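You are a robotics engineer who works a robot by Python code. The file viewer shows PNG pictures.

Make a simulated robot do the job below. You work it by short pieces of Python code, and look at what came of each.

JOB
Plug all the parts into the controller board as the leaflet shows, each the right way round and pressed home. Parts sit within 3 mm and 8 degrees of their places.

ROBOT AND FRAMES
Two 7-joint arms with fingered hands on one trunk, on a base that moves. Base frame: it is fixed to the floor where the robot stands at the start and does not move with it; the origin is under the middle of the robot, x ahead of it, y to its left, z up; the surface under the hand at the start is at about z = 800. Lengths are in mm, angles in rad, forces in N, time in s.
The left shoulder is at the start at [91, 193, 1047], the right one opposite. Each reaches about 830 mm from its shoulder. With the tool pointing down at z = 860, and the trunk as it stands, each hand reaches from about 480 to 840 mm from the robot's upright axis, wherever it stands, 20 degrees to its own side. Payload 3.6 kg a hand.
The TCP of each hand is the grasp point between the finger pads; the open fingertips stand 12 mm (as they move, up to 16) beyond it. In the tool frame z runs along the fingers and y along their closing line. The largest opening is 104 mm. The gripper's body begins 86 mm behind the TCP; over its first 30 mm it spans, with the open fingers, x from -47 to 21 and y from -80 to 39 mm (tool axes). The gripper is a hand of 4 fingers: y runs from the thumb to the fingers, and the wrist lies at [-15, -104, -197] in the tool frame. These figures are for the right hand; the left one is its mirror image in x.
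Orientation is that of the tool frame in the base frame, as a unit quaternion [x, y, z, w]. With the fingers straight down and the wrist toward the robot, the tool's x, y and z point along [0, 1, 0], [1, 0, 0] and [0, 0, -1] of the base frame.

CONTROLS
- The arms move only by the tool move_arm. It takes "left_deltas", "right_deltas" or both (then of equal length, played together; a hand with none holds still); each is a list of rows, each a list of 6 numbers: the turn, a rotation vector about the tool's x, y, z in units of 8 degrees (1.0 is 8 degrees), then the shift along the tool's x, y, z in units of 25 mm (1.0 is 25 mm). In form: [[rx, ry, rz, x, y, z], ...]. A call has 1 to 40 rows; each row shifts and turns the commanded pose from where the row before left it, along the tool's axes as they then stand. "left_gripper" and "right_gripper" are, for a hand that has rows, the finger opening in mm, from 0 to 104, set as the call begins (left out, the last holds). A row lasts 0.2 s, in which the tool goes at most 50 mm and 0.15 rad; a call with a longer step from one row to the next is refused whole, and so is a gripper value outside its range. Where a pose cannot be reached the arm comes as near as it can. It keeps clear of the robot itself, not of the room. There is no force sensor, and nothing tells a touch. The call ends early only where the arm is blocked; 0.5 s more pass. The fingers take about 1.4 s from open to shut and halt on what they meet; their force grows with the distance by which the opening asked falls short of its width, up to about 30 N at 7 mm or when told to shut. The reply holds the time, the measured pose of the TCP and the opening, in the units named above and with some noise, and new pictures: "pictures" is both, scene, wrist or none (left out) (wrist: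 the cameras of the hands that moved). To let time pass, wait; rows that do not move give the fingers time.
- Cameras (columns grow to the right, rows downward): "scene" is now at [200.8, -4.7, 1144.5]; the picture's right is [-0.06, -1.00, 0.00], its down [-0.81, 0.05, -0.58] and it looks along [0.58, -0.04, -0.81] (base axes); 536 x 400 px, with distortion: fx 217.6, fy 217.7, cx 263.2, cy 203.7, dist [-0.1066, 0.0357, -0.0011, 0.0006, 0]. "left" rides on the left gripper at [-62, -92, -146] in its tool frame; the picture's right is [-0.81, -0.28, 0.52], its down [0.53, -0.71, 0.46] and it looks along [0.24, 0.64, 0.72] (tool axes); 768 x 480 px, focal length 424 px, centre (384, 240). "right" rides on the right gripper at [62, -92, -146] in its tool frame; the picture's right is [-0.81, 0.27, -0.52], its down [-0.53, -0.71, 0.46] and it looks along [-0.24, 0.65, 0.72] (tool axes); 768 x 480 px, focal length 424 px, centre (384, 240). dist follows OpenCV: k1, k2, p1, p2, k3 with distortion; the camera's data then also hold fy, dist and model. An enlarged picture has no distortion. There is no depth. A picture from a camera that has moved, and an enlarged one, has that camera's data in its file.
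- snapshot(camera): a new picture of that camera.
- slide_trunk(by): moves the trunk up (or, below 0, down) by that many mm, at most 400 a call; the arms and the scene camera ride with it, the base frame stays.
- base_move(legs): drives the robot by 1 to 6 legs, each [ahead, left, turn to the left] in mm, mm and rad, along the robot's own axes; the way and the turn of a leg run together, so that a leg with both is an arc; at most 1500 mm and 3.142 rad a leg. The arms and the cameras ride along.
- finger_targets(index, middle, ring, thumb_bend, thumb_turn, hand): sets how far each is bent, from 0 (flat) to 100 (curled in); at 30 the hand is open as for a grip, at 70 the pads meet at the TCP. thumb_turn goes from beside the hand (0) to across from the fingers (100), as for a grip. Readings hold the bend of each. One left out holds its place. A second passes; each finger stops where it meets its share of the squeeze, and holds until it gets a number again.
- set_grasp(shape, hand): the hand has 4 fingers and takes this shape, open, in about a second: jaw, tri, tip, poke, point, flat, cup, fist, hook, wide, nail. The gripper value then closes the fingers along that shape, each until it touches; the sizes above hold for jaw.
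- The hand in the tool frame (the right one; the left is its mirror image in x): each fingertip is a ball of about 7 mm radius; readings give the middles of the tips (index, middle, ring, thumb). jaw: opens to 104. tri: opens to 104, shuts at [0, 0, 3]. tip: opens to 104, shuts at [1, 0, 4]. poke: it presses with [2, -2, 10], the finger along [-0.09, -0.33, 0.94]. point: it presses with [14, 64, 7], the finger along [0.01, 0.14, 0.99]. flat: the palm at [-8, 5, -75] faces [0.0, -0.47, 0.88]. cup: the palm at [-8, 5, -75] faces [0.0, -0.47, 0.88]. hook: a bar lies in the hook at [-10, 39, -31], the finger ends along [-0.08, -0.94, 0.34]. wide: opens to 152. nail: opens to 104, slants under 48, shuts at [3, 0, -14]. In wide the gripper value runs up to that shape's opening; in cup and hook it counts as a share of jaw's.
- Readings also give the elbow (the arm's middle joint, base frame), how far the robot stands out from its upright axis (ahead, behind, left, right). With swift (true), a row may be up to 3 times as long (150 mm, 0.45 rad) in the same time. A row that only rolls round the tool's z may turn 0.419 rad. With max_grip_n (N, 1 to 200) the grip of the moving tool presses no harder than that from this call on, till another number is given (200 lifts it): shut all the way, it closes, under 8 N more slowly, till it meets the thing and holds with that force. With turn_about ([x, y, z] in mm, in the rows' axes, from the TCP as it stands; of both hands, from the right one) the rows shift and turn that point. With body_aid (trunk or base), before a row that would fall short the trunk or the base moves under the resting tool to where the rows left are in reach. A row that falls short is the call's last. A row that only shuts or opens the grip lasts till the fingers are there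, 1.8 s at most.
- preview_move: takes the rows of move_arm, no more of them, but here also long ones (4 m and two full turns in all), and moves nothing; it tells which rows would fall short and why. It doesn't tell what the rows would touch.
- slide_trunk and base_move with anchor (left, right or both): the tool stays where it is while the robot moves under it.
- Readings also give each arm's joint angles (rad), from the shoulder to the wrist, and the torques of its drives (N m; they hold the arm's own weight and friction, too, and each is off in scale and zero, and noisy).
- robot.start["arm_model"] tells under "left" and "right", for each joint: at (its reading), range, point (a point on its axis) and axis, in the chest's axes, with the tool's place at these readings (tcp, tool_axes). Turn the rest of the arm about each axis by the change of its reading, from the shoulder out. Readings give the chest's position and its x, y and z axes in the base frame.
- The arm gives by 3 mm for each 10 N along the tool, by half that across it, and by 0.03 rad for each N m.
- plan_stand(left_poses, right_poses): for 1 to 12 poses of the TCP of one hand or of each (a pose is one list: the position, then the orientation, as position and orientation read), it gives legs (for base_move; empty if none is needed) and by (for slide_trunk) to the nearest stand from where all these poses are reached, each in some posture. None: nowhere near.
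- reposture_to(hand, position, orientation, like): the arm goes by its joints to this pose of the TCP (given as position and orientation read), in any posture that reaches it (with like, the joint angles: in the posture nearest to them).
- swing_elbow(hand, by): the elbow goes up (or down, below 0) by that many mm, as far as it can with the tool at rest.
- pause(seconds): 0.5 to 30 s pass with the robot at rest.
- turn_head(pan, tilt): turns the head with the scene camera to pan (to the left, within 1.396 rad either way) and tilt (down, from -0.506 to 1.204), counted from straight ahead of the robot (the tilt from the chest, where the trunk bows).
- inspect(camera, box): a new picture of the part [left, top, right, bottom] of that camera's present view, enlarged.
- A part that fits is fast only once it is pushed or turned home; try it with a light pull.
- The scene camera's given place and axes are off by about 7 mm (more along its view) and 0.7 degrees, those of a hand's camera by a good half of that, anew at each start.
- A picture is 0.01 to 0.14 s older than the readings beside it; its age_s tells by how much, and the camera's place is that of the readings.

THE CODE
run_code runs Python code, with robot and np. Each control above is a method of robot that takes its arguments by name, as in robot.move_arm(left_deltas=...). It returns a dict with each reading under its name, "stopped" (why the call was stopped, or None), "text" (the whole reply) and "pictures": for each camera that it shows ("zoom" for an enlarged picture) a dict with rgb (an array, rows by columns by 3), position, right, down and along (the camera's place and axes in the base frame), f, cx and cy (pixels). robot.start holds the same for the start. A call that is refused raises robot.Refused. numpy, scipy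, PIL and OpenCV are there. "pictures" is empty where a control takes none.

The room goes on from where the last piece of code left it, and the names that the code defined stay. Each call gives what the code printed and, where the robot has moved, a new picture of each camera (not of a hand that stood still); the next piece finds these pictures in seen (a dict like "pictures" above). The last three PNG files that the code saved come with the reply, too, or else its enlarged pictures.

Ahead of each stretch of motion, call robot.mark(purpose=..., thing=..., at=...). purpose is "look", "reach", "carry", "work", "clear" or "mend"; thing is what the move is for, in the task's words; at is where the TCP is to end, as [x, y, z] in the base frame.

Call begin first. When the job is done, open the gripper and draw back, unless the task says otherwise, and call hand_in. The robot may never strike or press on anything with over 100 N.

Request:
begin()

```text
The code runs in /workdir/runs/start0.
time_s: 0.0
left_position: [448.1, 283.0, 1044.4]
left_orientation: [0.707, 0.707, 0.0, 0.0]
left_gripper_width: 103.6
left_shape: jaw
left_bend: [30.0, 30.0, 30.0, 30.0, 97.0]
left_fingertips: [[-6.0, 58.0, 3.3], [10.4, 58.3, 4.1], [27.8, 60.4, -0.4], [0.0, -59.0, 2.0]]
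left_joint angles: [1.873, 1.08, -0.389, 2.157, 1.368, -2.011, 0.78]
left_joint torques: [8.88, 3.3, 3.94, -2.21, -0.78, 0.46, 0.15]
left_elbow: [247.4, 462.1, 1026.3]
right_position: [509.0, -210.2, 1106.4]
right_orientation: [0.707, 0.708, 0.0, -0.001]
right_gripper_width: 103.7
right_shape: jaw
right_bend: [30.0, 30.0, 30.0, 30.0, 97.0]
right_fingertips: [[5.8, 57.8, 3.1], [-11.1, 58.6, 3.4], [-27.8, 58.9, -0.4], [-0.4, -58.7, 1.8]]
right_joint angles: [2.304, 0.812, -0.798, 1.859, -1.838, 2.007, -2.297]
right_joint torques: [11.85, -0.48, 5.04, -1.08, -0.43, -0.48, 0.11]
right_elbow: [318.7, -405.3, 1092.5]
trunk travel left (down, up): [-275.0, 261.0]
robot x, y, heading: [-3.5, -2.3, 0.005]
stands out: [585.0, 288.0, 541.0, 483.0]
chest position: [74.9, -0.3, 1058.7]
chest axes: [[0.8142, 0.0, -0.5806], [0.0, 1.0, 0.0], [0.5806, 0.0, 0.8142]]
head pan, tilt: [-0.061, 0.953]
at 0 s; pictures: scene, right, left
```

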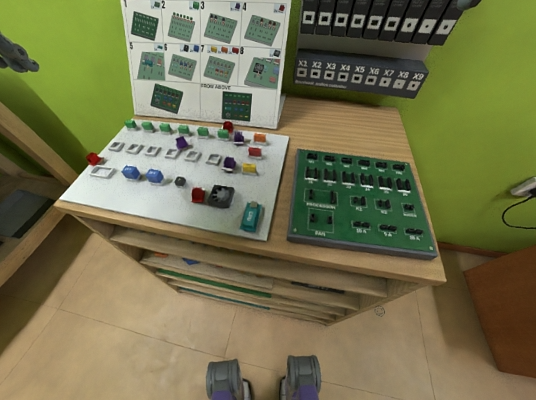

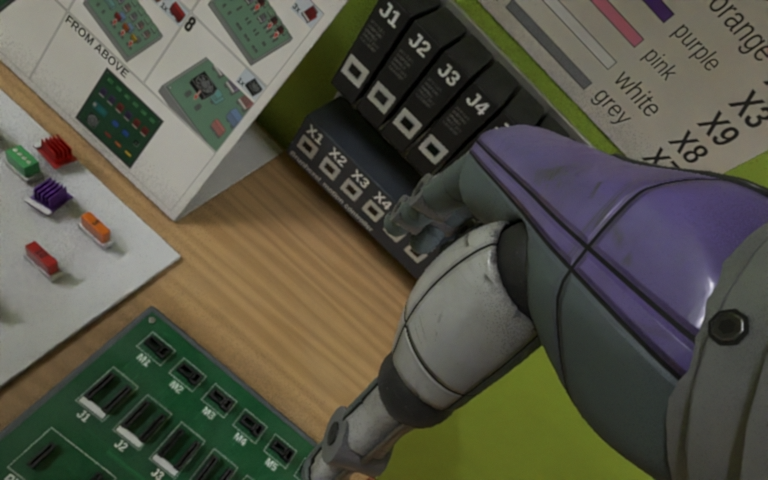

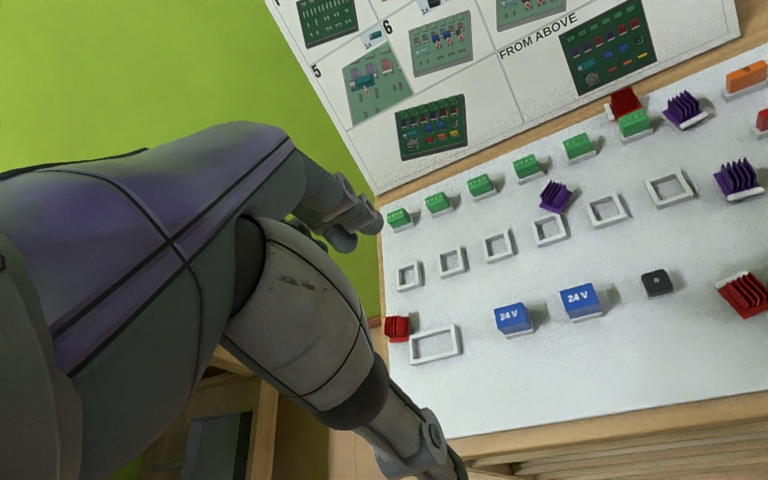

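```python
import numpy as np, json
from PIL import Image
print(robot.start.keys())
for k,v in robot.start['pictures'].items():
    print(k,{a:(b if a!='rgb' else b.shape) for a,b in v.items()})
print(robot.start['arm_model'])
def zoom(cam,box,name):
    r=robot.inspect(camera=cam,box=box)
    p=r['pictures']['zoom']
    Image.fromarray(p['rgb']).save(name+'.png')
    print(name,{a:(b if a!='rgb' else b.shape) for a,b in p.items()})
    return p
z1=zoom('scene',[120,0,300,130],'z1')
z2=zoom('scene',[55,110,295,250],'z2')
z3=zoom('scene',[280,140,450,270],'z3')
```

```text
dict_keys(['stopped', 'text', 'time_s', 'left_position', 'left_orientation', 'left_gripper_width', 'left_shape', 'left_bend', 'left_fingertips', 'left_joint angles', 'left_joint torques', 'left_elbow', 'right_position', 'right_orientation', 'right_gripper_width', 'right_shape', 'right_bend', 'right_fingertips', 'right_joint angles', 'right_joint torques', 'right_elbow', 'trunk travel left (down, up)', 'robot x, y, heading', 'stands out', 'chest position', 'chest axes', 'head pan, tilt', 'pictures', 'arm_model'])
scene {'position': array([ 200.8,   -4.7, 1144.5]), 'right': array([-0.0615, -0.9981,  0.    ]), 'down': array([-0.8131,  0.0501, -0.5799]), 'along': array([ 0.5788, -0.0357, -0.8147]), 'f': 217.6, 'cx': 263.2, 'cy': 203.7, 'fy': 217.7, 'dist': array([-0.1066,  0.0357, -0.0011,  0.0006,  0.    ]), 'model': 'radial', 'age_s': 0.032, 'rgb': (400, 536, 3)}
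right {'position': array([ 415.4, -147.7, 1252.3]), 'right': array([ 0.2747, -0.81  ,  0.5181]), 'down': array([-0.7126, -0.5333, -0.456 ]), 'along': array([ 0.6456, -0.2439, -0.7236]), 'f': 423.8, 'cx': 384.0, 'cy': 240.0, 'age_s': 0.048, 'rgb': (480, 768, 3)}
left {'position': array([ 354.3,  220.8, 1190. ]), 'right': array([-0.2753, -0.8104, -0.5171]), 'down': array([-0.7124,  0.5332, -0.4563]), 'along': array([ 0.6455,  0.2428, -0.7241]), 'f': 423.8, 'cx': 384.0, 'cy': 240.0, 'age_s': 0.032, 'rgb': (480, 768, 3)}
{'left': {'at': [1.87326, 1.08036, -0.38903, 2.15688, 1.36869, -2.0101, 0.78034], 'range': [[-1.15192, 2.96706], [-0.40143, 2.56563], [-2.56563, 2.56563], [0.03491, 2.51327], [-2.86234, 2.86234], [-2.00713, 2.00713], [-3.00197, 3.00197]], 'point': [[20.0, 124.6, 0.0], [20.0, 192.6, 0.0], [62.1, 275.2, 13.1], [161.6, 462.6, 72.4], [153.6, 422.5, 160.0], [112.1, 297.8, 305.2], [164.6, 297.8, 288.6]], 'axis': [[0.0, -1.0, 0.0], [-0.2978, 0.0, 0.9546], [-0.4496, -0.8822, -0.1402], [0.8922, -0.4357, -0.1191], [0.212, 0.6367, -0.7414], [-0.2117, -0.7107, -0.6709], [-0.9537, 0.0001, 0.3009]], 'slides': [False, False, False, False, False, False, False], 'tcp': [311.7, 282.8, 205.2], 'tool_axes': [[0.0001, 1.0, 0.0001], [0.8142, -0.0001, 0.5805], [0.5805, 0.0, -0.8142]]}, 'right': {'at': [2.30383, 0.8121, -0.79762, 1.85843, -1.83818, 2.00748, -2.29633], 'range': [[-1.15192, 2.96706], [-0.40143, 2.56563], [-2.56563, 2.56563], [0.03491, 2.51327], [-2.86234, 2.86234], [-2.00713, 2.00713], [-3.00197, 3.00197]], 'point': [[20.0, -124.6, 0.0], [20.0, -192.6, 0.0], [67.9, -260.5, 43.1], [177.1, -404.7, 168.9], [170.2, -358.4, 253.5], [126.5, -225.6, 390.7], [179.0, -225.6, 374.1]], 'axis': [[0.0, -1.0, 0.0], [0.6692, 0.0, -0.7431], [0.5113, -0.7257, 0.4604], [-0.8556, -0.4805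, 0.1927], [-0.2231, 0.678, 0.7003], [-0.2246, 0.6634, -0.7138], [0.9539, 0.0001, -0.3001]], 'slides': [False, False, False, False, False, False, False], 'tcp': [326.1, -210.6, 290.8], 'tool_axes': [[-0.0001, 1.0, -0.0003], [0.8137, 0.0003, 0.5812], [0.5812, -0.0001, -0.8137]]}}
z1 {'position': array([ 200.8,   -4.7, 1144.5]), 'right': array([-0.0615, -0.9981,  0.    ]), 'down': array([-0.8131,  0.0501, -0.5799]), 'along': array([ 0.5788, -0.0357, -0.8147]), 'f': 590.6, 'cx': 425.5, 'cy': 598.3, 'age_s': 0.032, 'rgb': (396, 536, 3)}
z2 {'position': array([ 200.8,   -4.7, 1144.5]), 'right': array([-0.0615, -0.9981,  0.    ]), 'down': array([-0.8131,  0.0501, -0.5799]), 'along': array([ 0.5788, -0.0357, -0.8147]), 'f': 451.1, 'cx': 468.7, 'cy': 250.5, 'age_s': 0.032, 'rgb': (396, 536, 3)}
z3 {'position': array([ 200.8,   -4.7, 1144.5]), 'right': array([-0.0615, -0.9981,  0.    ]), 'down': array([-0.8131,  0.0501, -0.5799]), 'along': array([ 0.5788, -0.0357, -0.8147]), 'f': 617.4, 'cx': -40.5, 'cy': 192.9, 'age_s': 0.032, 'rgb': (396, 536, 3)}
at 0 s; pictures: z1.png, z2.png, z3.png
```

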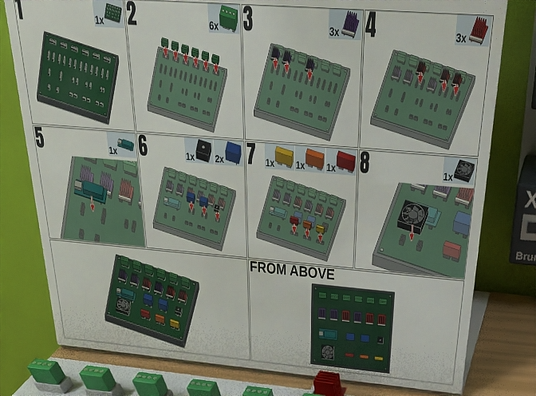

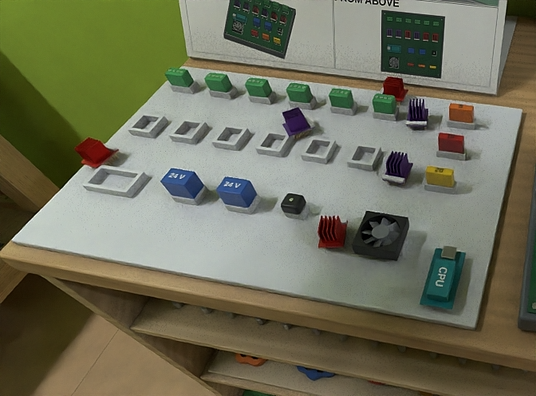

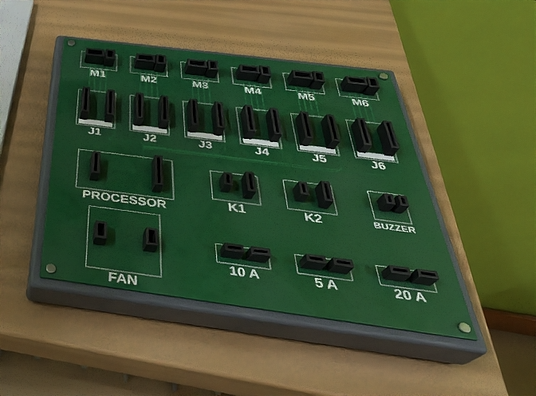

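```python
def zoom(cam,box,name,scale=2,show=True):
    r=robot.inspect(camera=cam,box=[int(b) for b in box])
    p=r['pictures']['zoom']
    im=Image.fromarray(p['rgb'])
    if scale!=1: im=im.resize((int(im.width*scale),int(im.height*scale)),Image.LANCZOS)
    if show: im.save(name+'.png')
    return p
za=zoom('scene',[120,0,210,66],'z1')
zb=zoom('scene',[200,0,290,66],'z2')
zc=zoom('scene',[195,60,285,126],'z3')
```

```text
at 0 s; pictures: z1.png, z2.png, z3.png
```

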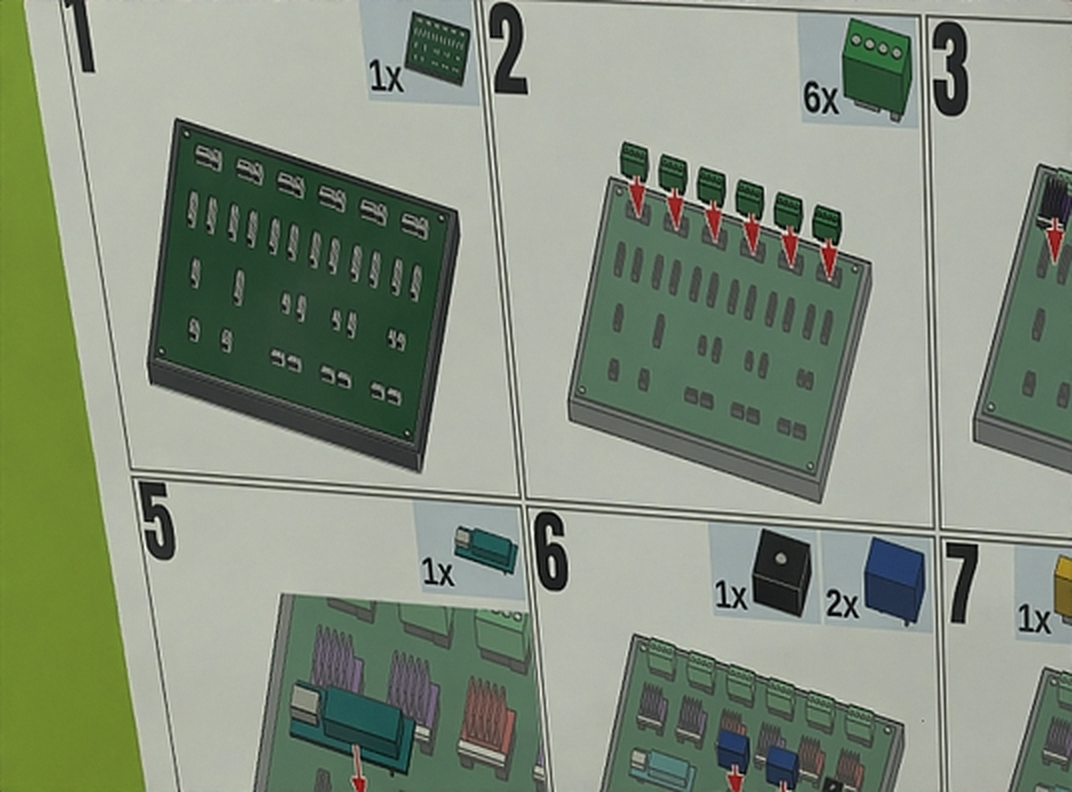

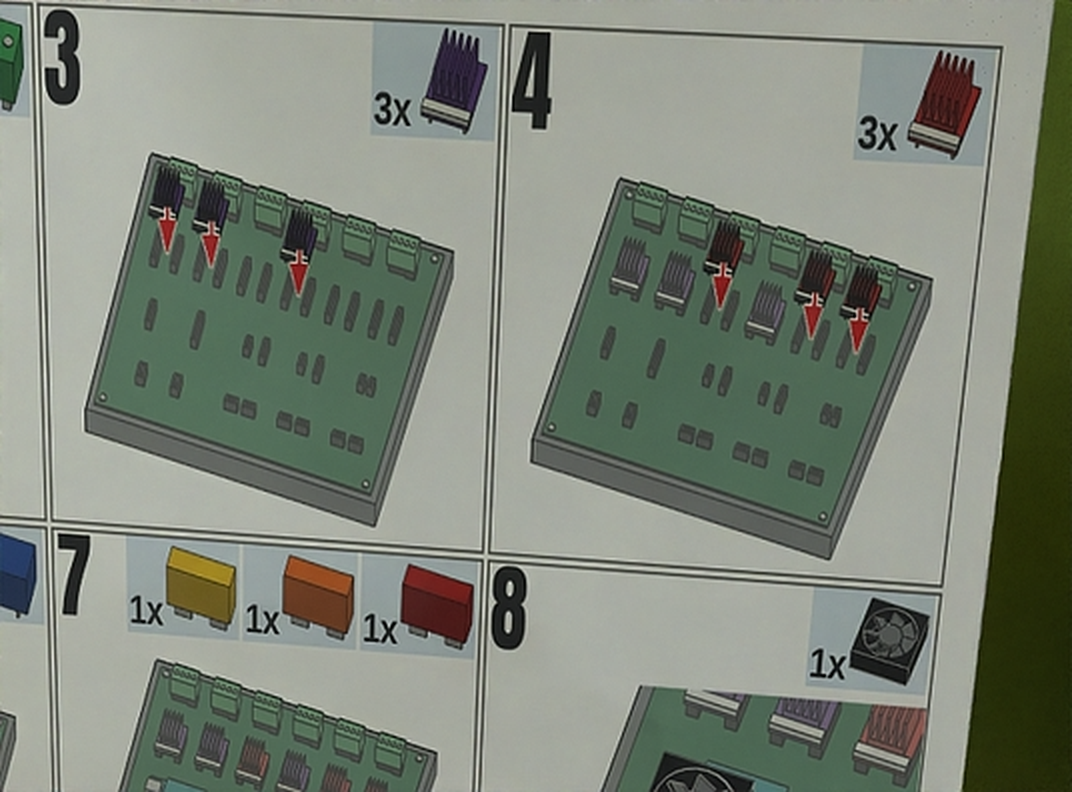

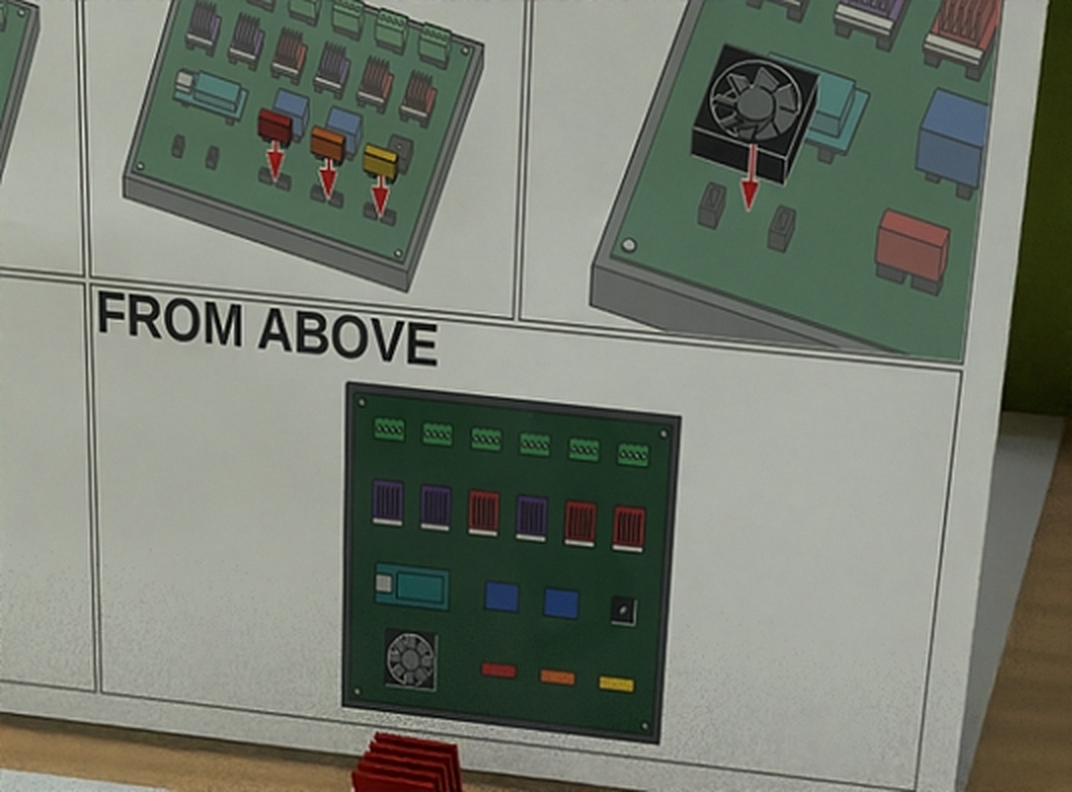

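```python
za=zoom('left',[540,0,690,100],'z1',1.5)
zb=zoom('left',[370,80,500,170],'z2',1.5)
zc=zoom('left',[330,0,500,130],'z3',1.5)
```

```text
at 0 s; pictures: z1.png, z2.png, z3.png
```

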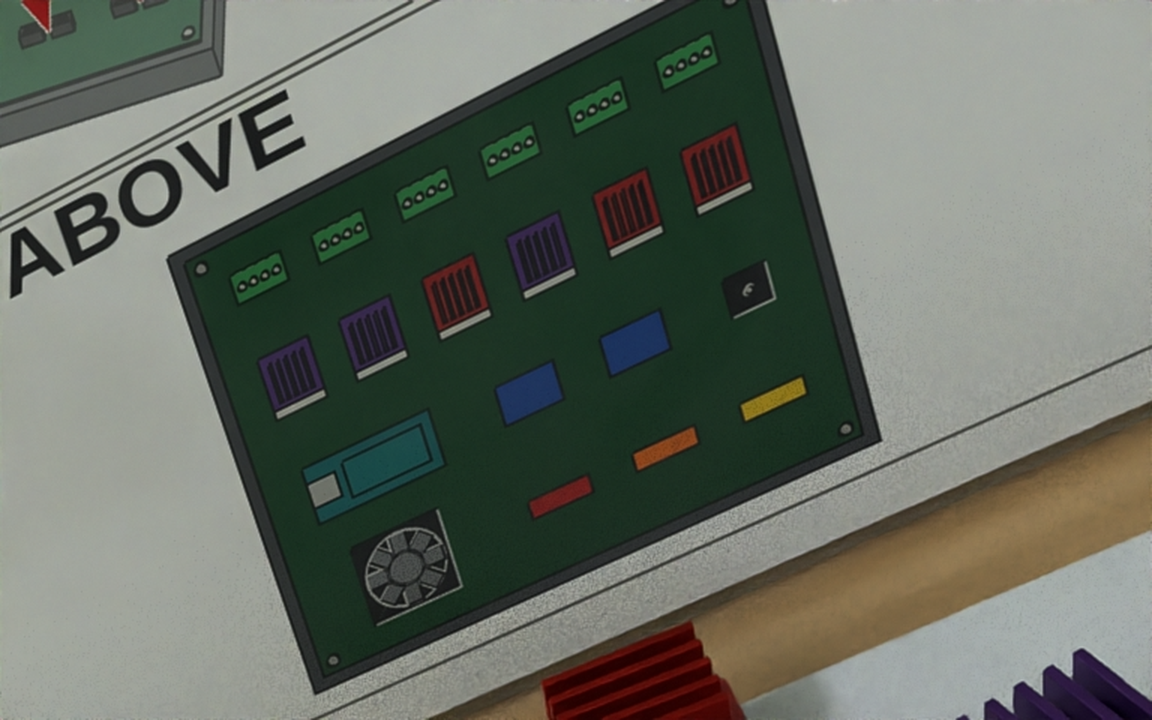

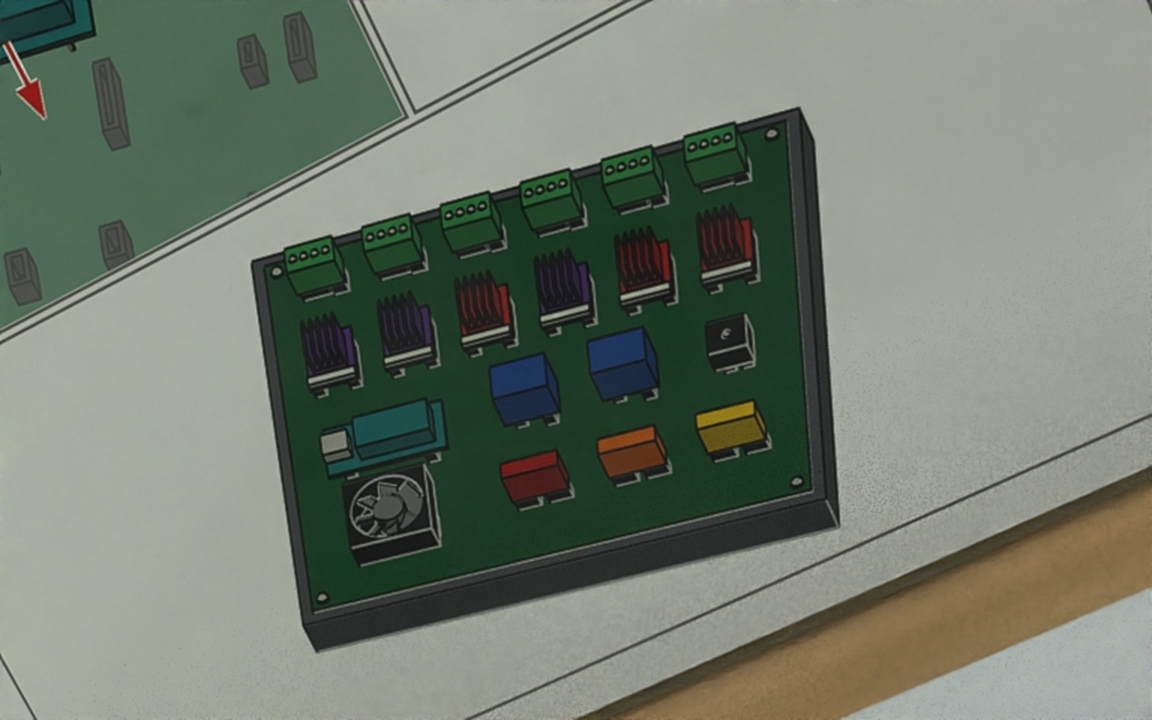

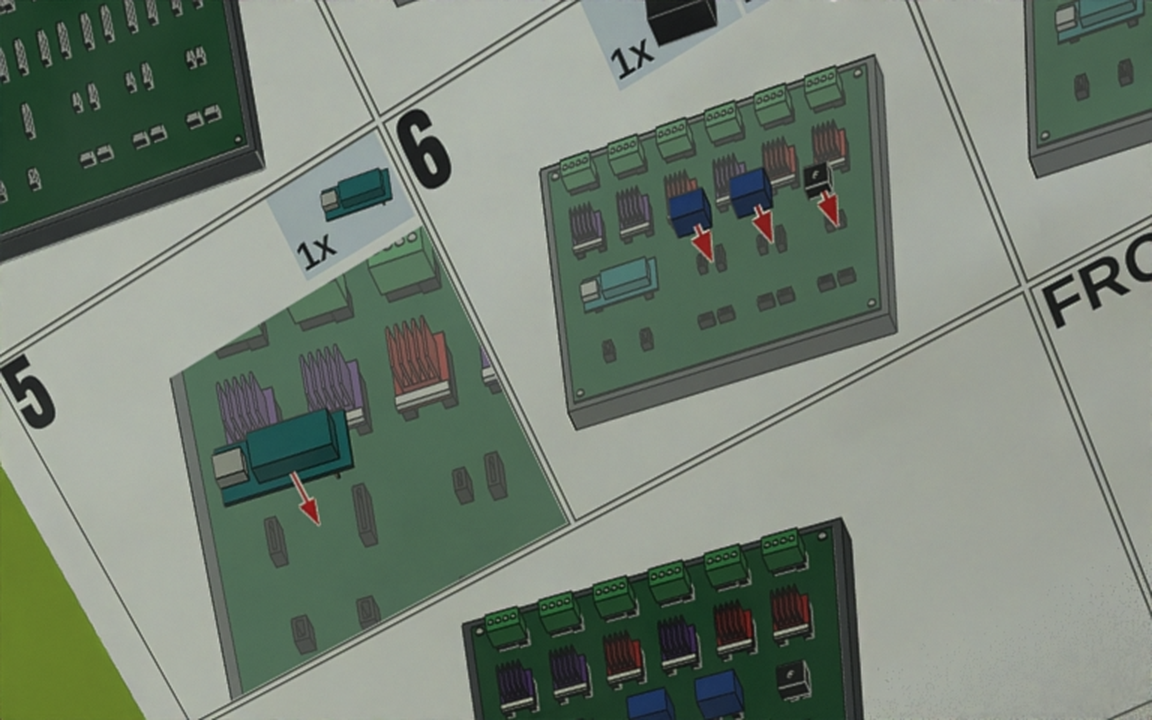

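```python
za=zoom('left',[370,150,570,290],'z1',1.5)
zb=zoom('left',[560,50,768,220],'z2',1.5)
zc=zoom('left',[370,250,620,390],'z3',1.5)
```

```text
at 0 s; pictures: z1.png, z2.png, z3.png
```

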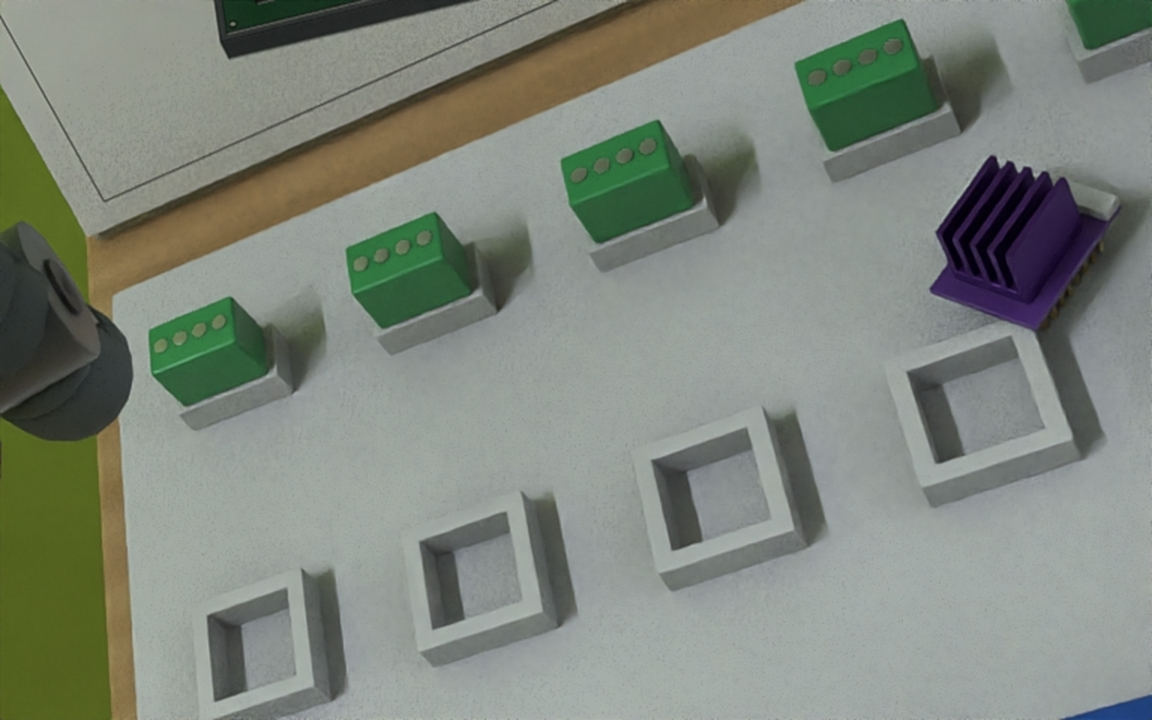

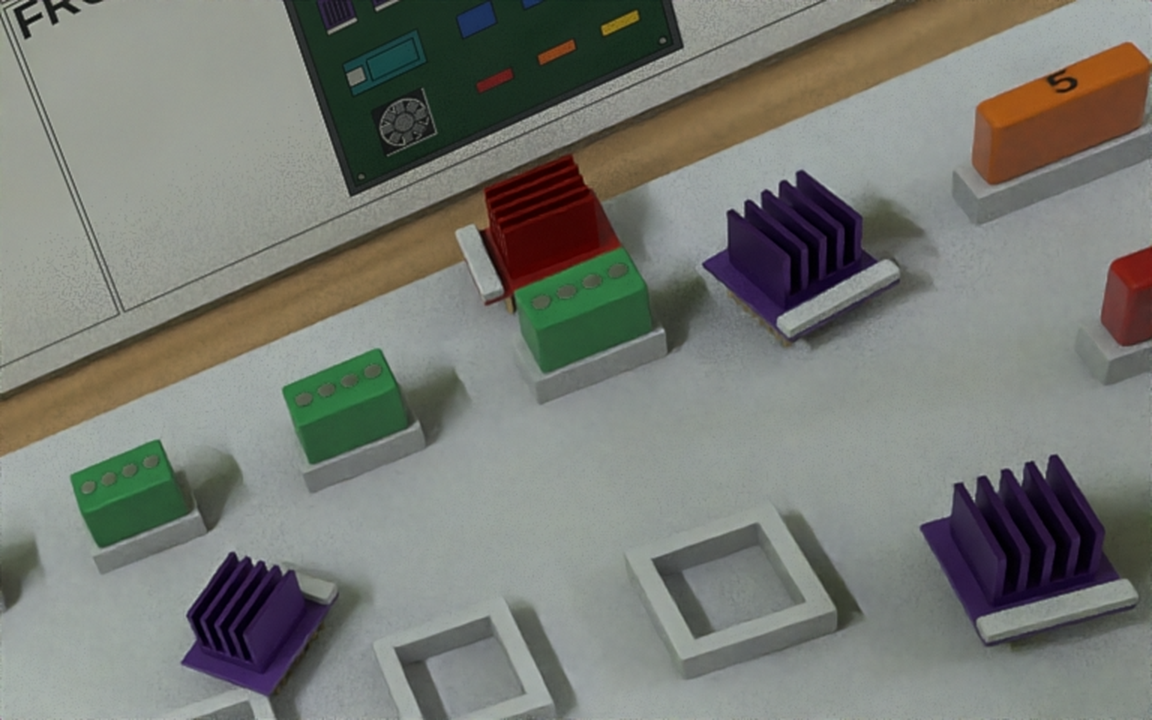

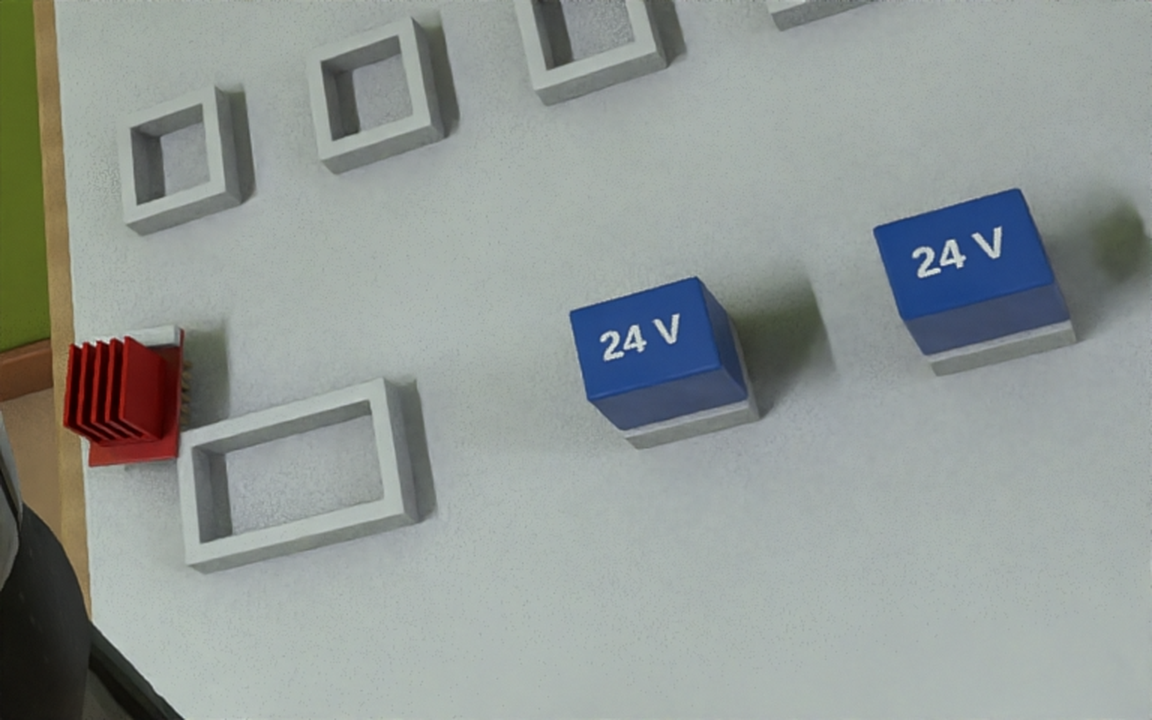

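```python
za=zoom('scene',[190,115,280,182],'z1')
zb=zoom('scene',[180,170,270,237],'z2')
zc=zoom('scene',[110,115,200,190],'z3')
```

```text
at 0 s; pictures: z1.png, z2.png, z3.png
```

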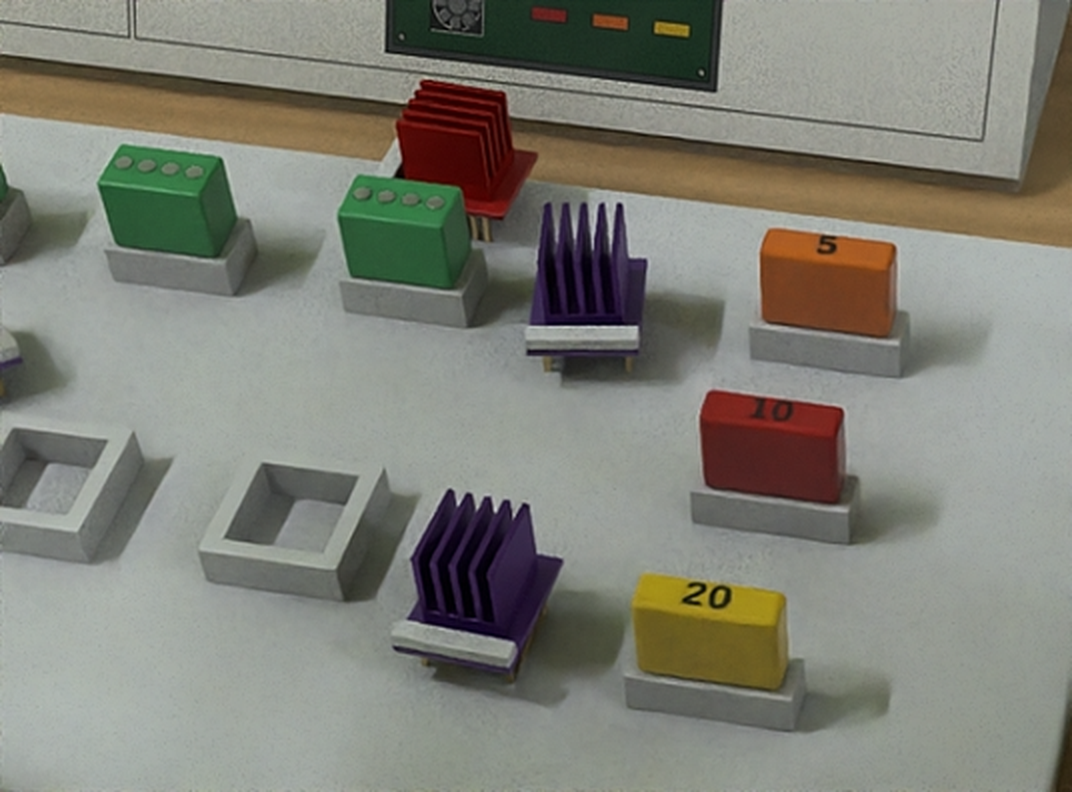

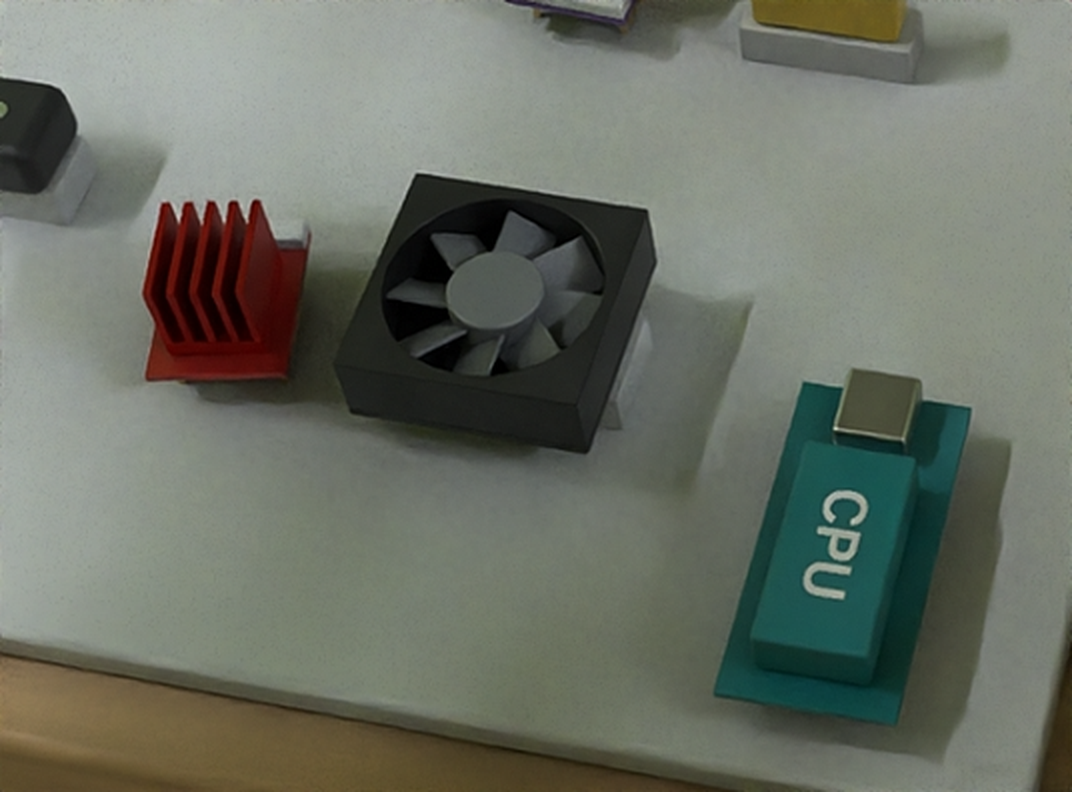

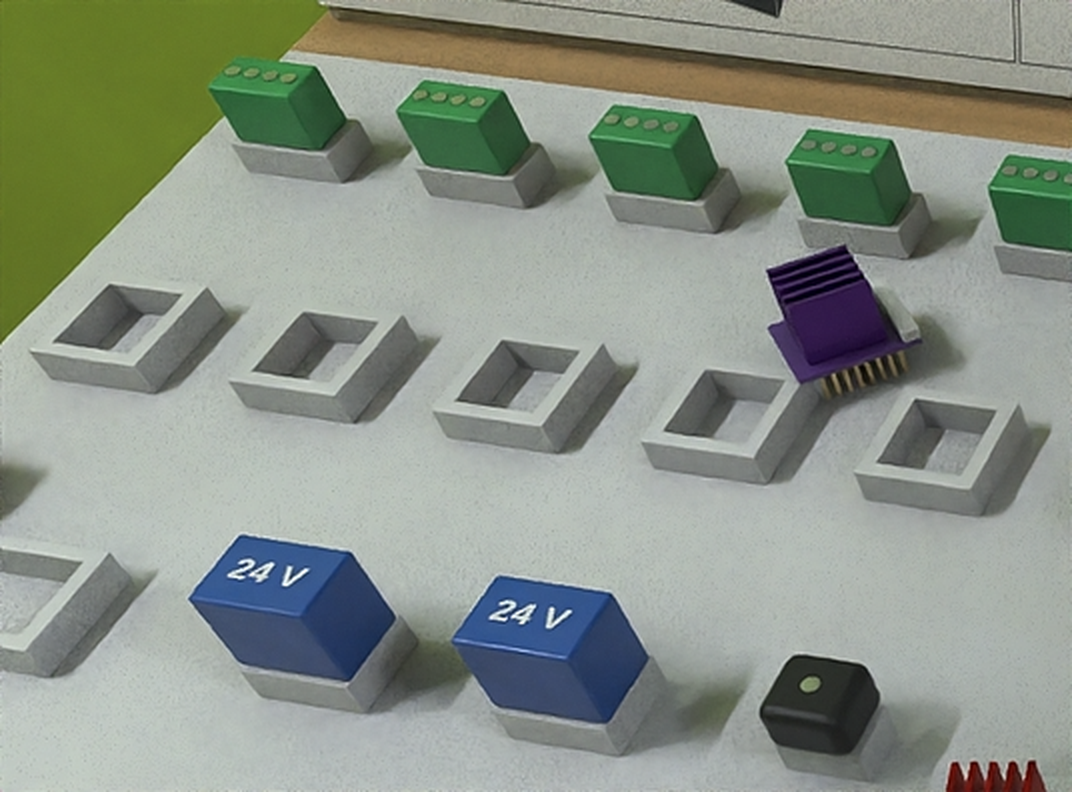

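```python
za=zoom('scene',[285,145,375,212],'z1')
zb=zoom('scene',[345,175,440,250],'z2')
zc=zoom('right',[60,300,310,480],'z3',1.5)
```

```text
at 0 s; pictures: z1.png, z2.png, z3.png
```

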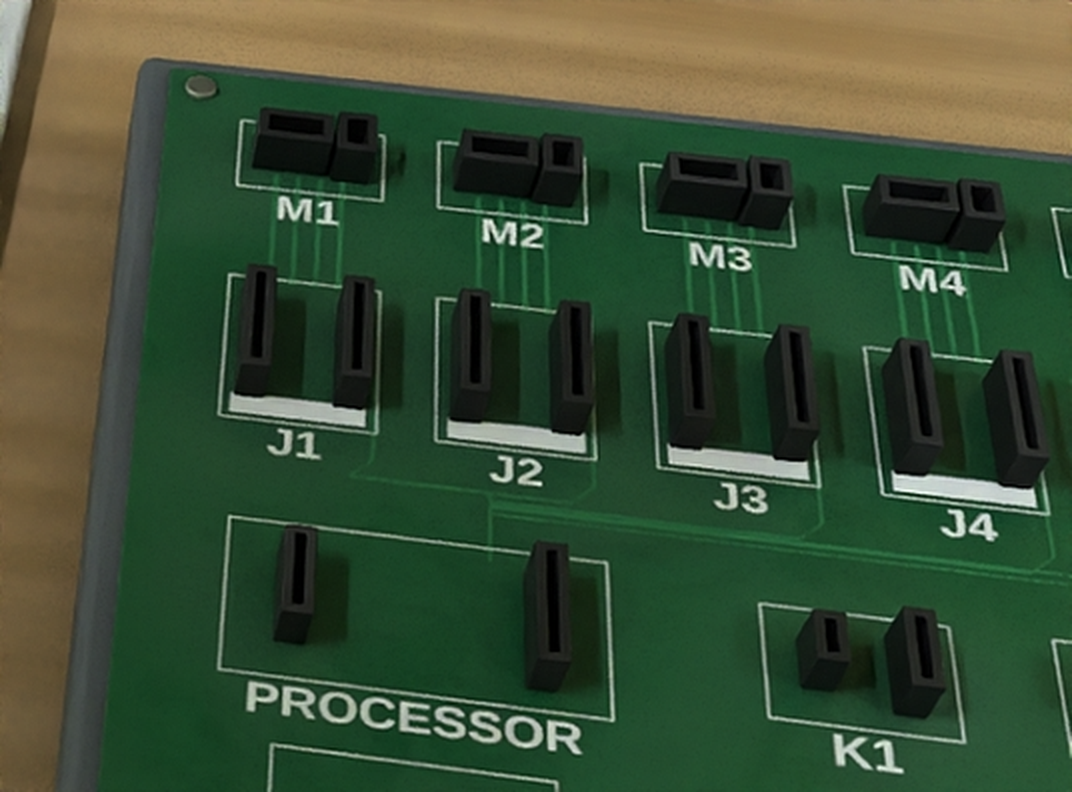

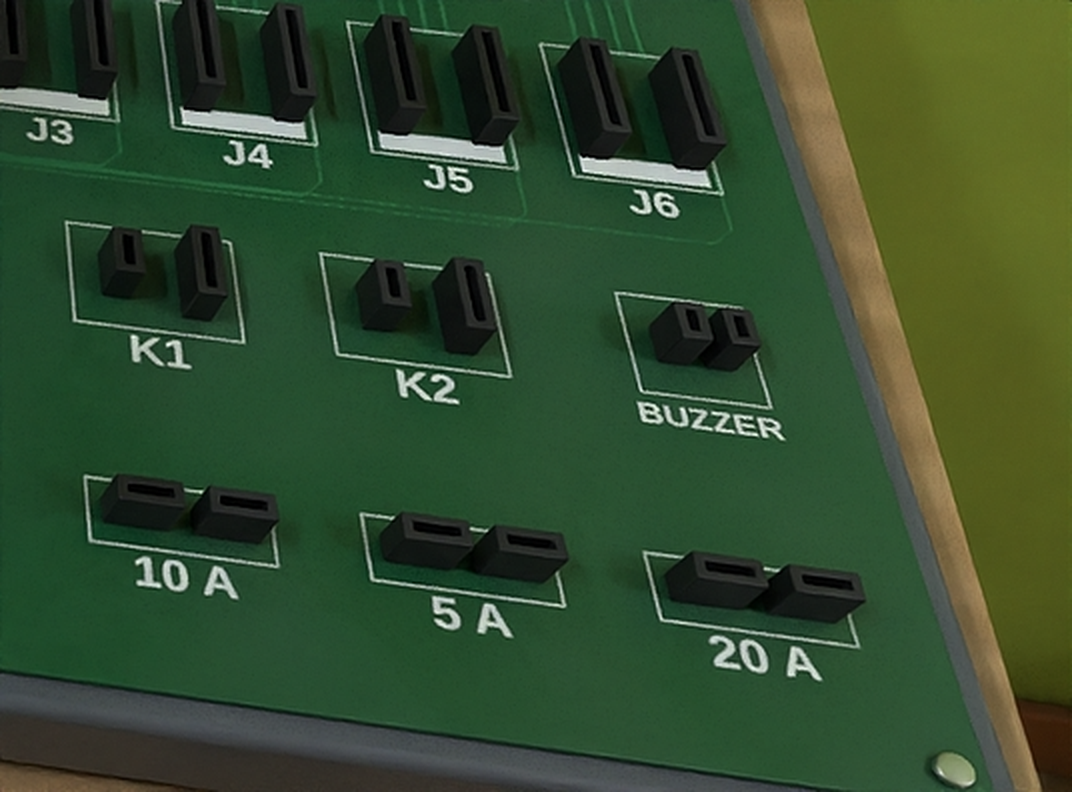

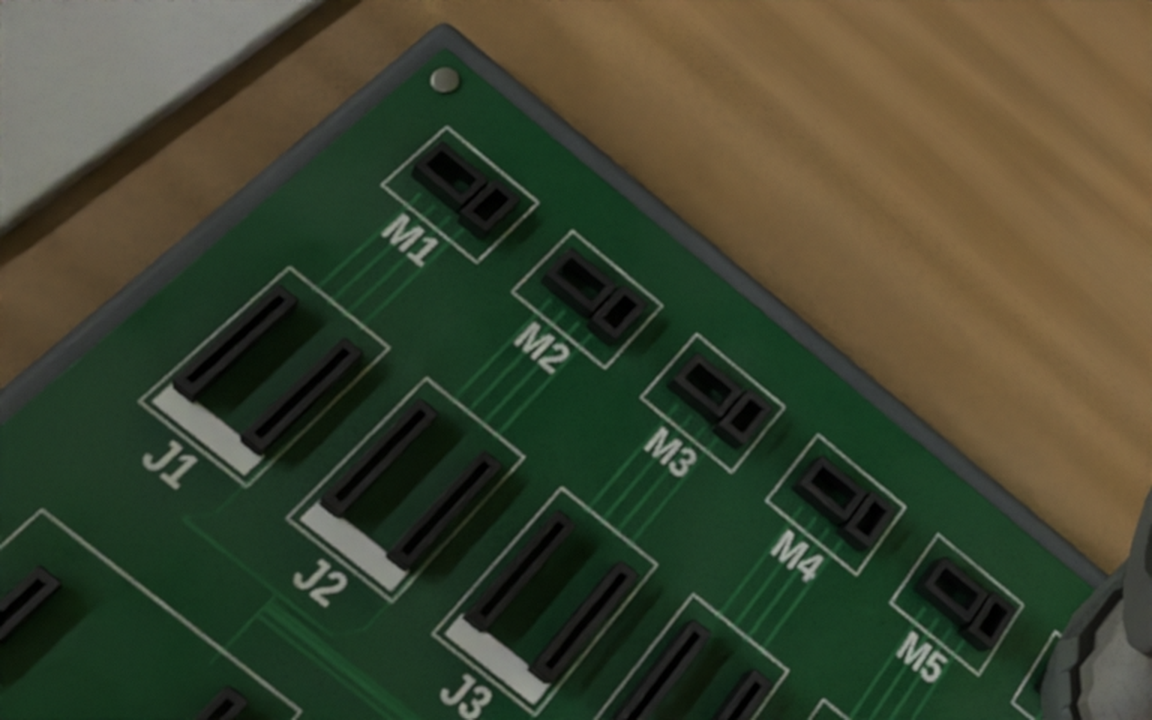

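```python
import cv2, pickle, os, time
from scipy.spatial.transform import Rotation as Rot
np.set_printoptions(precision=2,suppress=True,linewidth=160)
def camR(p):
    R=np.array([p['right'],p['down'],p['along']],float).T
    U,S,Vt=np.linalg.svd(R); return U@Vt
def ray(p,uv):
    u,v=uv
    if 'dist' in p and p['dist'] is not None:
        K=np.array([[p['f'],0,p['cx']],[0,p.get('fy',p['f']),p['cy']],[0,0,1.]])
        x,y=cv2.undistortPointsIter(np.array([[[u,v]]],float),K,np.array(p['dist'],float),None,None,(3,100,1e-9))[0,0]
    else: x,y=(u-p['cx'])/p['f'],(v-p['cy'])/p['f']
    d=camR(p)@np.array([x,y,1.]); return np.array(p['position'],float),d/np.linalg.norm(d)
def onz(p,uv,z):
    o,d=ray(p,uv); return o+d*(z-o[2])/d[2]
def proj(p,X):
    X=np.atleast_2d(X); c=(X-p['position'])@camR(p)
    x=c[:,0]/c[:,2]; y=c[:,1]/c[:,2]
    if 'dist' in p and p['dist'] is not None:
        k1,k2,p1,p2,k3=p['dist']; r2=x*x+y*y; f=1+k1*r2+k2*r2**2+k3*r2**3
        x,y=x*f+2*p1*x*y+p2*(r2+2*x*x), y*f+p1*(r2+2*y*y)+2*p2*x*y
    return np.stack([p['f']*x+p['cx'],p.get('fy',p['f'])*y+p['cy']],1)
def tri(obs):
    A=np.zeros((3,3));b=np.zeros(3);rs=[ray(p,uv) for p,uv in obs]
    for o,d in rs:
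        M=np.eye(3)-np.outer(d,d);A+=M;b+=M@o
    X=np.linalg.solve(A,b)
    return X,[float(np.linalg.norm(np.cross(X-o,d))) for o,d in rs]
S0=robot.start['pictures']
sA=zoom('scene',[190,115,280,182],'a',show=False)
sB=zoom('scene',[180,170,270,237],'a',show=False)
sC=zoom('scene',[110,115,200,190],'a',show=False)
sD=zoom('scene',[285,145,375,212],'a',show=False)
sE=zoom('scene',[345,175,440,250],'a',show=False)
lA=zoom('left',[370,150,570,290],'a',show=False)
lB=zoom('left',[560,50,768,220],'a',show=False)
lC=zoom('left',[370,250,620,390],'a',show=False)
rA=zoom('right',[60,300,310,480],'a',show=False)
h=lambda u,v:(u/2,v/2)
g=lambda u,v:(u/1.5,v/1.5)
print('T1 screw1',tri([(sC,h(233,71)),(lA,g(161,345))]))
print('T1 screw4',tri([(sC,h(288,77)),(lA,g(219,321))]))
print('T4 screw1',tri([(sC,h(807,147)),(lA,g(817,77))]))
print('T6 screw1',tri([(sA,h(363,194)),(lB,g(541,302))]))
print('T6 screw4',tri([(sA,h(435,202)),(lB,g(617,270))]))
print('relay1 corner',tri([(sC,h(191,598)),(lC,g(588,399))]))
print('nest corner bottom',tri([(sC,h(156,391)),(lC,g(240,203))]))
print('nest6 corner bottom',tri([(sA,h(343,599)),(lB,g(836,628))]))
print('board screw',tri([(sD,h(201,86)),(rA,g(444,79))]))
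print('J3 outline corner',tri([(sD,h(650,322)),(rA,g(561,488))]))
print('J1 outline corner',tri([(sD,h(220,413)),(rA,g(139,401))]))
for n,uv in dict(matFL=(127,119),matFR=(289,136),matNR=(267,240),matNL=(60,199)).items(): print(n,onz(S0['scene'],uv,803))
for n,uv in dict(bFL=(301,152),bFR=(407,164),bNR=(432,248),bNL=(295,231)).items(): print(n,onz(S0['scene'],uv,815))
```

```text
T1 screw1 (array([706.56, 323.37, 828.95]), [3.7214406820535544, 3.7214406820536463])
T1 screw4 (array([701.83, 308.  , 829.7 ]), [3.71287116500803, 3.712871165008013])
T4 screw1 (array([662.05, 172.01, 831.99]), [2.8722117356654207, 2.8722117356654717])
T6 screw1 (array([633.72,  72.16, 833.67]), [2.9255431650661774, 2.9255431650663812])
T6 screw4 (array([629.29,  57.38, 834.38]), [2.863388739763759, 2.8633887397637467])
relay1 corner (array([514.89, 269.14, 834.64]), [4.25683907239111, 4.256839072391035])
nest corner bottom (array([613.53, 325.26, 805.39]), [4.574231852086317, 4.574231852086116])
nest6 corner bottom (array([541.45,  74.65, 811.48]), [3.118531142222288, 3.1185311422223547])
board screw (array([ 553.34, -109.9 ,  834.62]), [0.11504844238125667, 0.1150484423811855])
J3 outline corner (array([ 490.47, -177.97,  832.9 ]), [0.4858067564182346, 0.4858067564181181])
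J1 outline corner (array([ 473.54, -100.21,  833.87]), [0.3193931271791638, 0.31939312717914625])
matFL [764.12 351.79 803.  ]
matFR [647.33 -97.03 803.  ]
matNR [366.23 -21.47 803.  ]
matNL [481.33 407.92 803.  ]
bFL [ 572.64 -113.16  815.  ]
bFR [ 524.02 -348.48  815.  ]
bNR [ 324.08 -301.21  815.  ]
bNL [374.28 -69.95 815.  ]
at 0 s; pictures: 026_zoom.png, 027_zoom.png, 028_zoom.png
```

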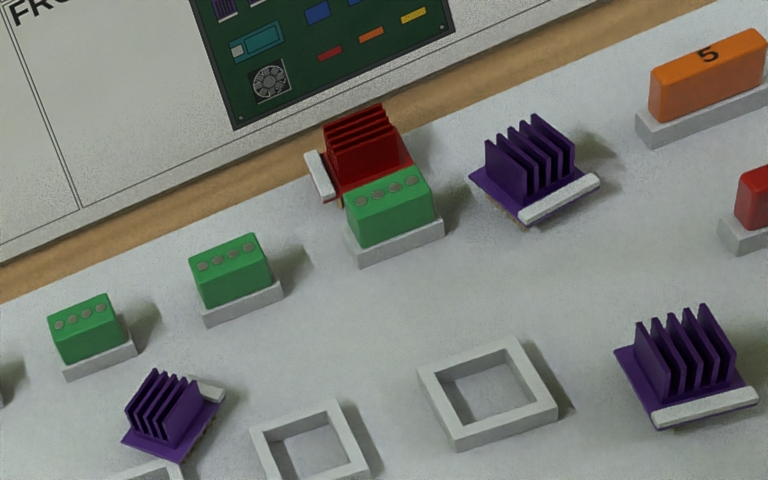

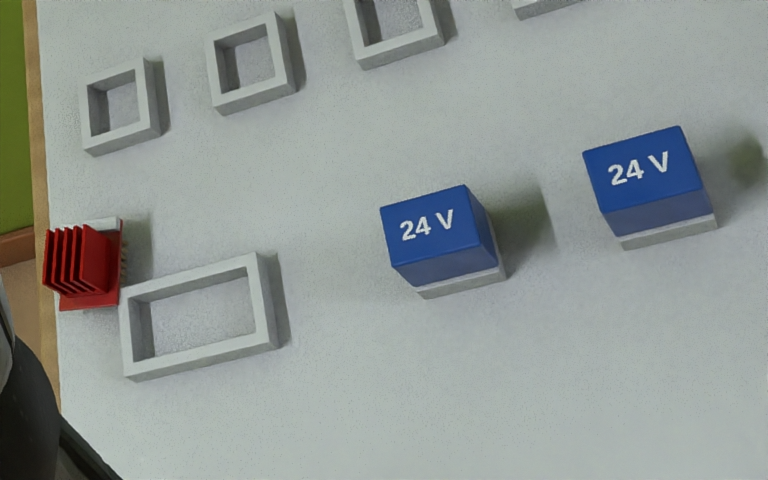

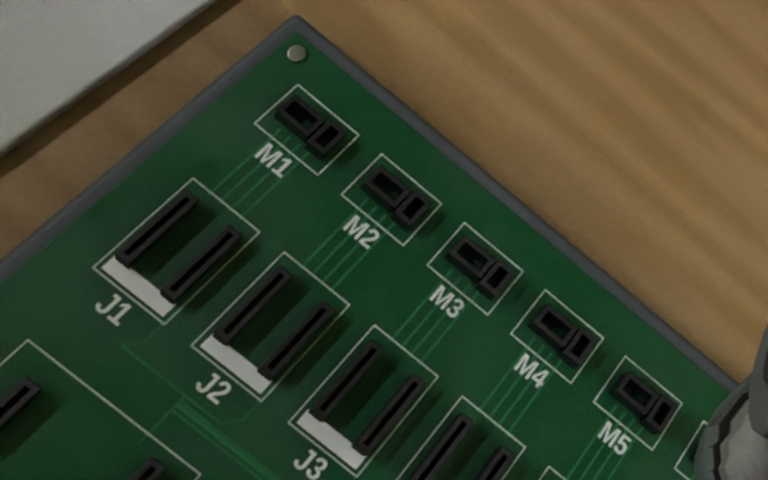

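```python
print(os.getcwd(), os.cpu_count())
def tiles(cam,x0,y0,x1,y1,w,hh,ov=8):
    out=[]
    nx=max(1,int(np.ceil((x1-x0-ov)/(w-ov)))); ny=max(1,int(np.ceil((y1-y0-ov)/(hh-ov))))
    for j in range(ny):
        for i in range(nx):
            a=x0+(x1-x0-w)*i/max(1,nx-1); b=y0+(y1-y0-hh)*j/max(1,ny-1)
            out.append(robot.inspect(camera=cam,box=[int(a),int(b),int(a)+w,int(b)+hh])['pictures']['zoom'])
    return out
def ortho(ps,O,ex,ey,W,H,res):
    # image right=ex, image down=ey
    uu,vv=np.meshgrid(np.arange(int(W/res))*res,np.arange(int(H/res))*res)
    X=np.array(O)+uu.reshape(-1,1)*np.array(ex)+vv.reshape(-1,1)*np.array(ey)
    out=np.zeros(uu.shape+(3,),np.float32); wt=np.zeros(uu.shape,np.float32)
    for p in ps:
        q=proj(p,X).astype(np.float32); mx=q[:,0].reshape(uu.shape); my=q[:,1].reshape(uu.shape)
        Hh,Ww=p['rgb'].shape[:2]
        w=np.clip(np.minimum(np.minimum(mx,Ww-1-mx),np.minimum(my,Hh-1-my)),0,40)
        out+=cv2.remap(p['rgb'],mx,my,cv2.INTER_CUBIC).astype(np.float32)*w[...,None]; wt+=w
    return (out/np.maximum(wt,1e-6)[...,None]).clip(0,255).astype(np.uint8)
t=time.time()
SB=tiles('scene',280,140,445,265,88,66)
SM=tiles('scene',55,110,295,245,88,66)
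print(len(SB),len(SM),time.time()-t)
a=np.radians(-13); ex=np.array([np.sin(a),-np.cos(a),0]); ey=-np.array([np.cos(a),np.sin(a),0])
im=ortho(SB,[580,-95,830],ex,ey,260,240,0.2); Image.fromarray(im).save('z1.png')
im=ortho(SM,[790,370,806],ex,ey,500,340,0.35); Image.fromarray(im).save('z2.png')
```

```text
/workdir/runs/start0 2
6 9 49.338088035583496
at 0 s; pictures: z1.png, z2.png
```

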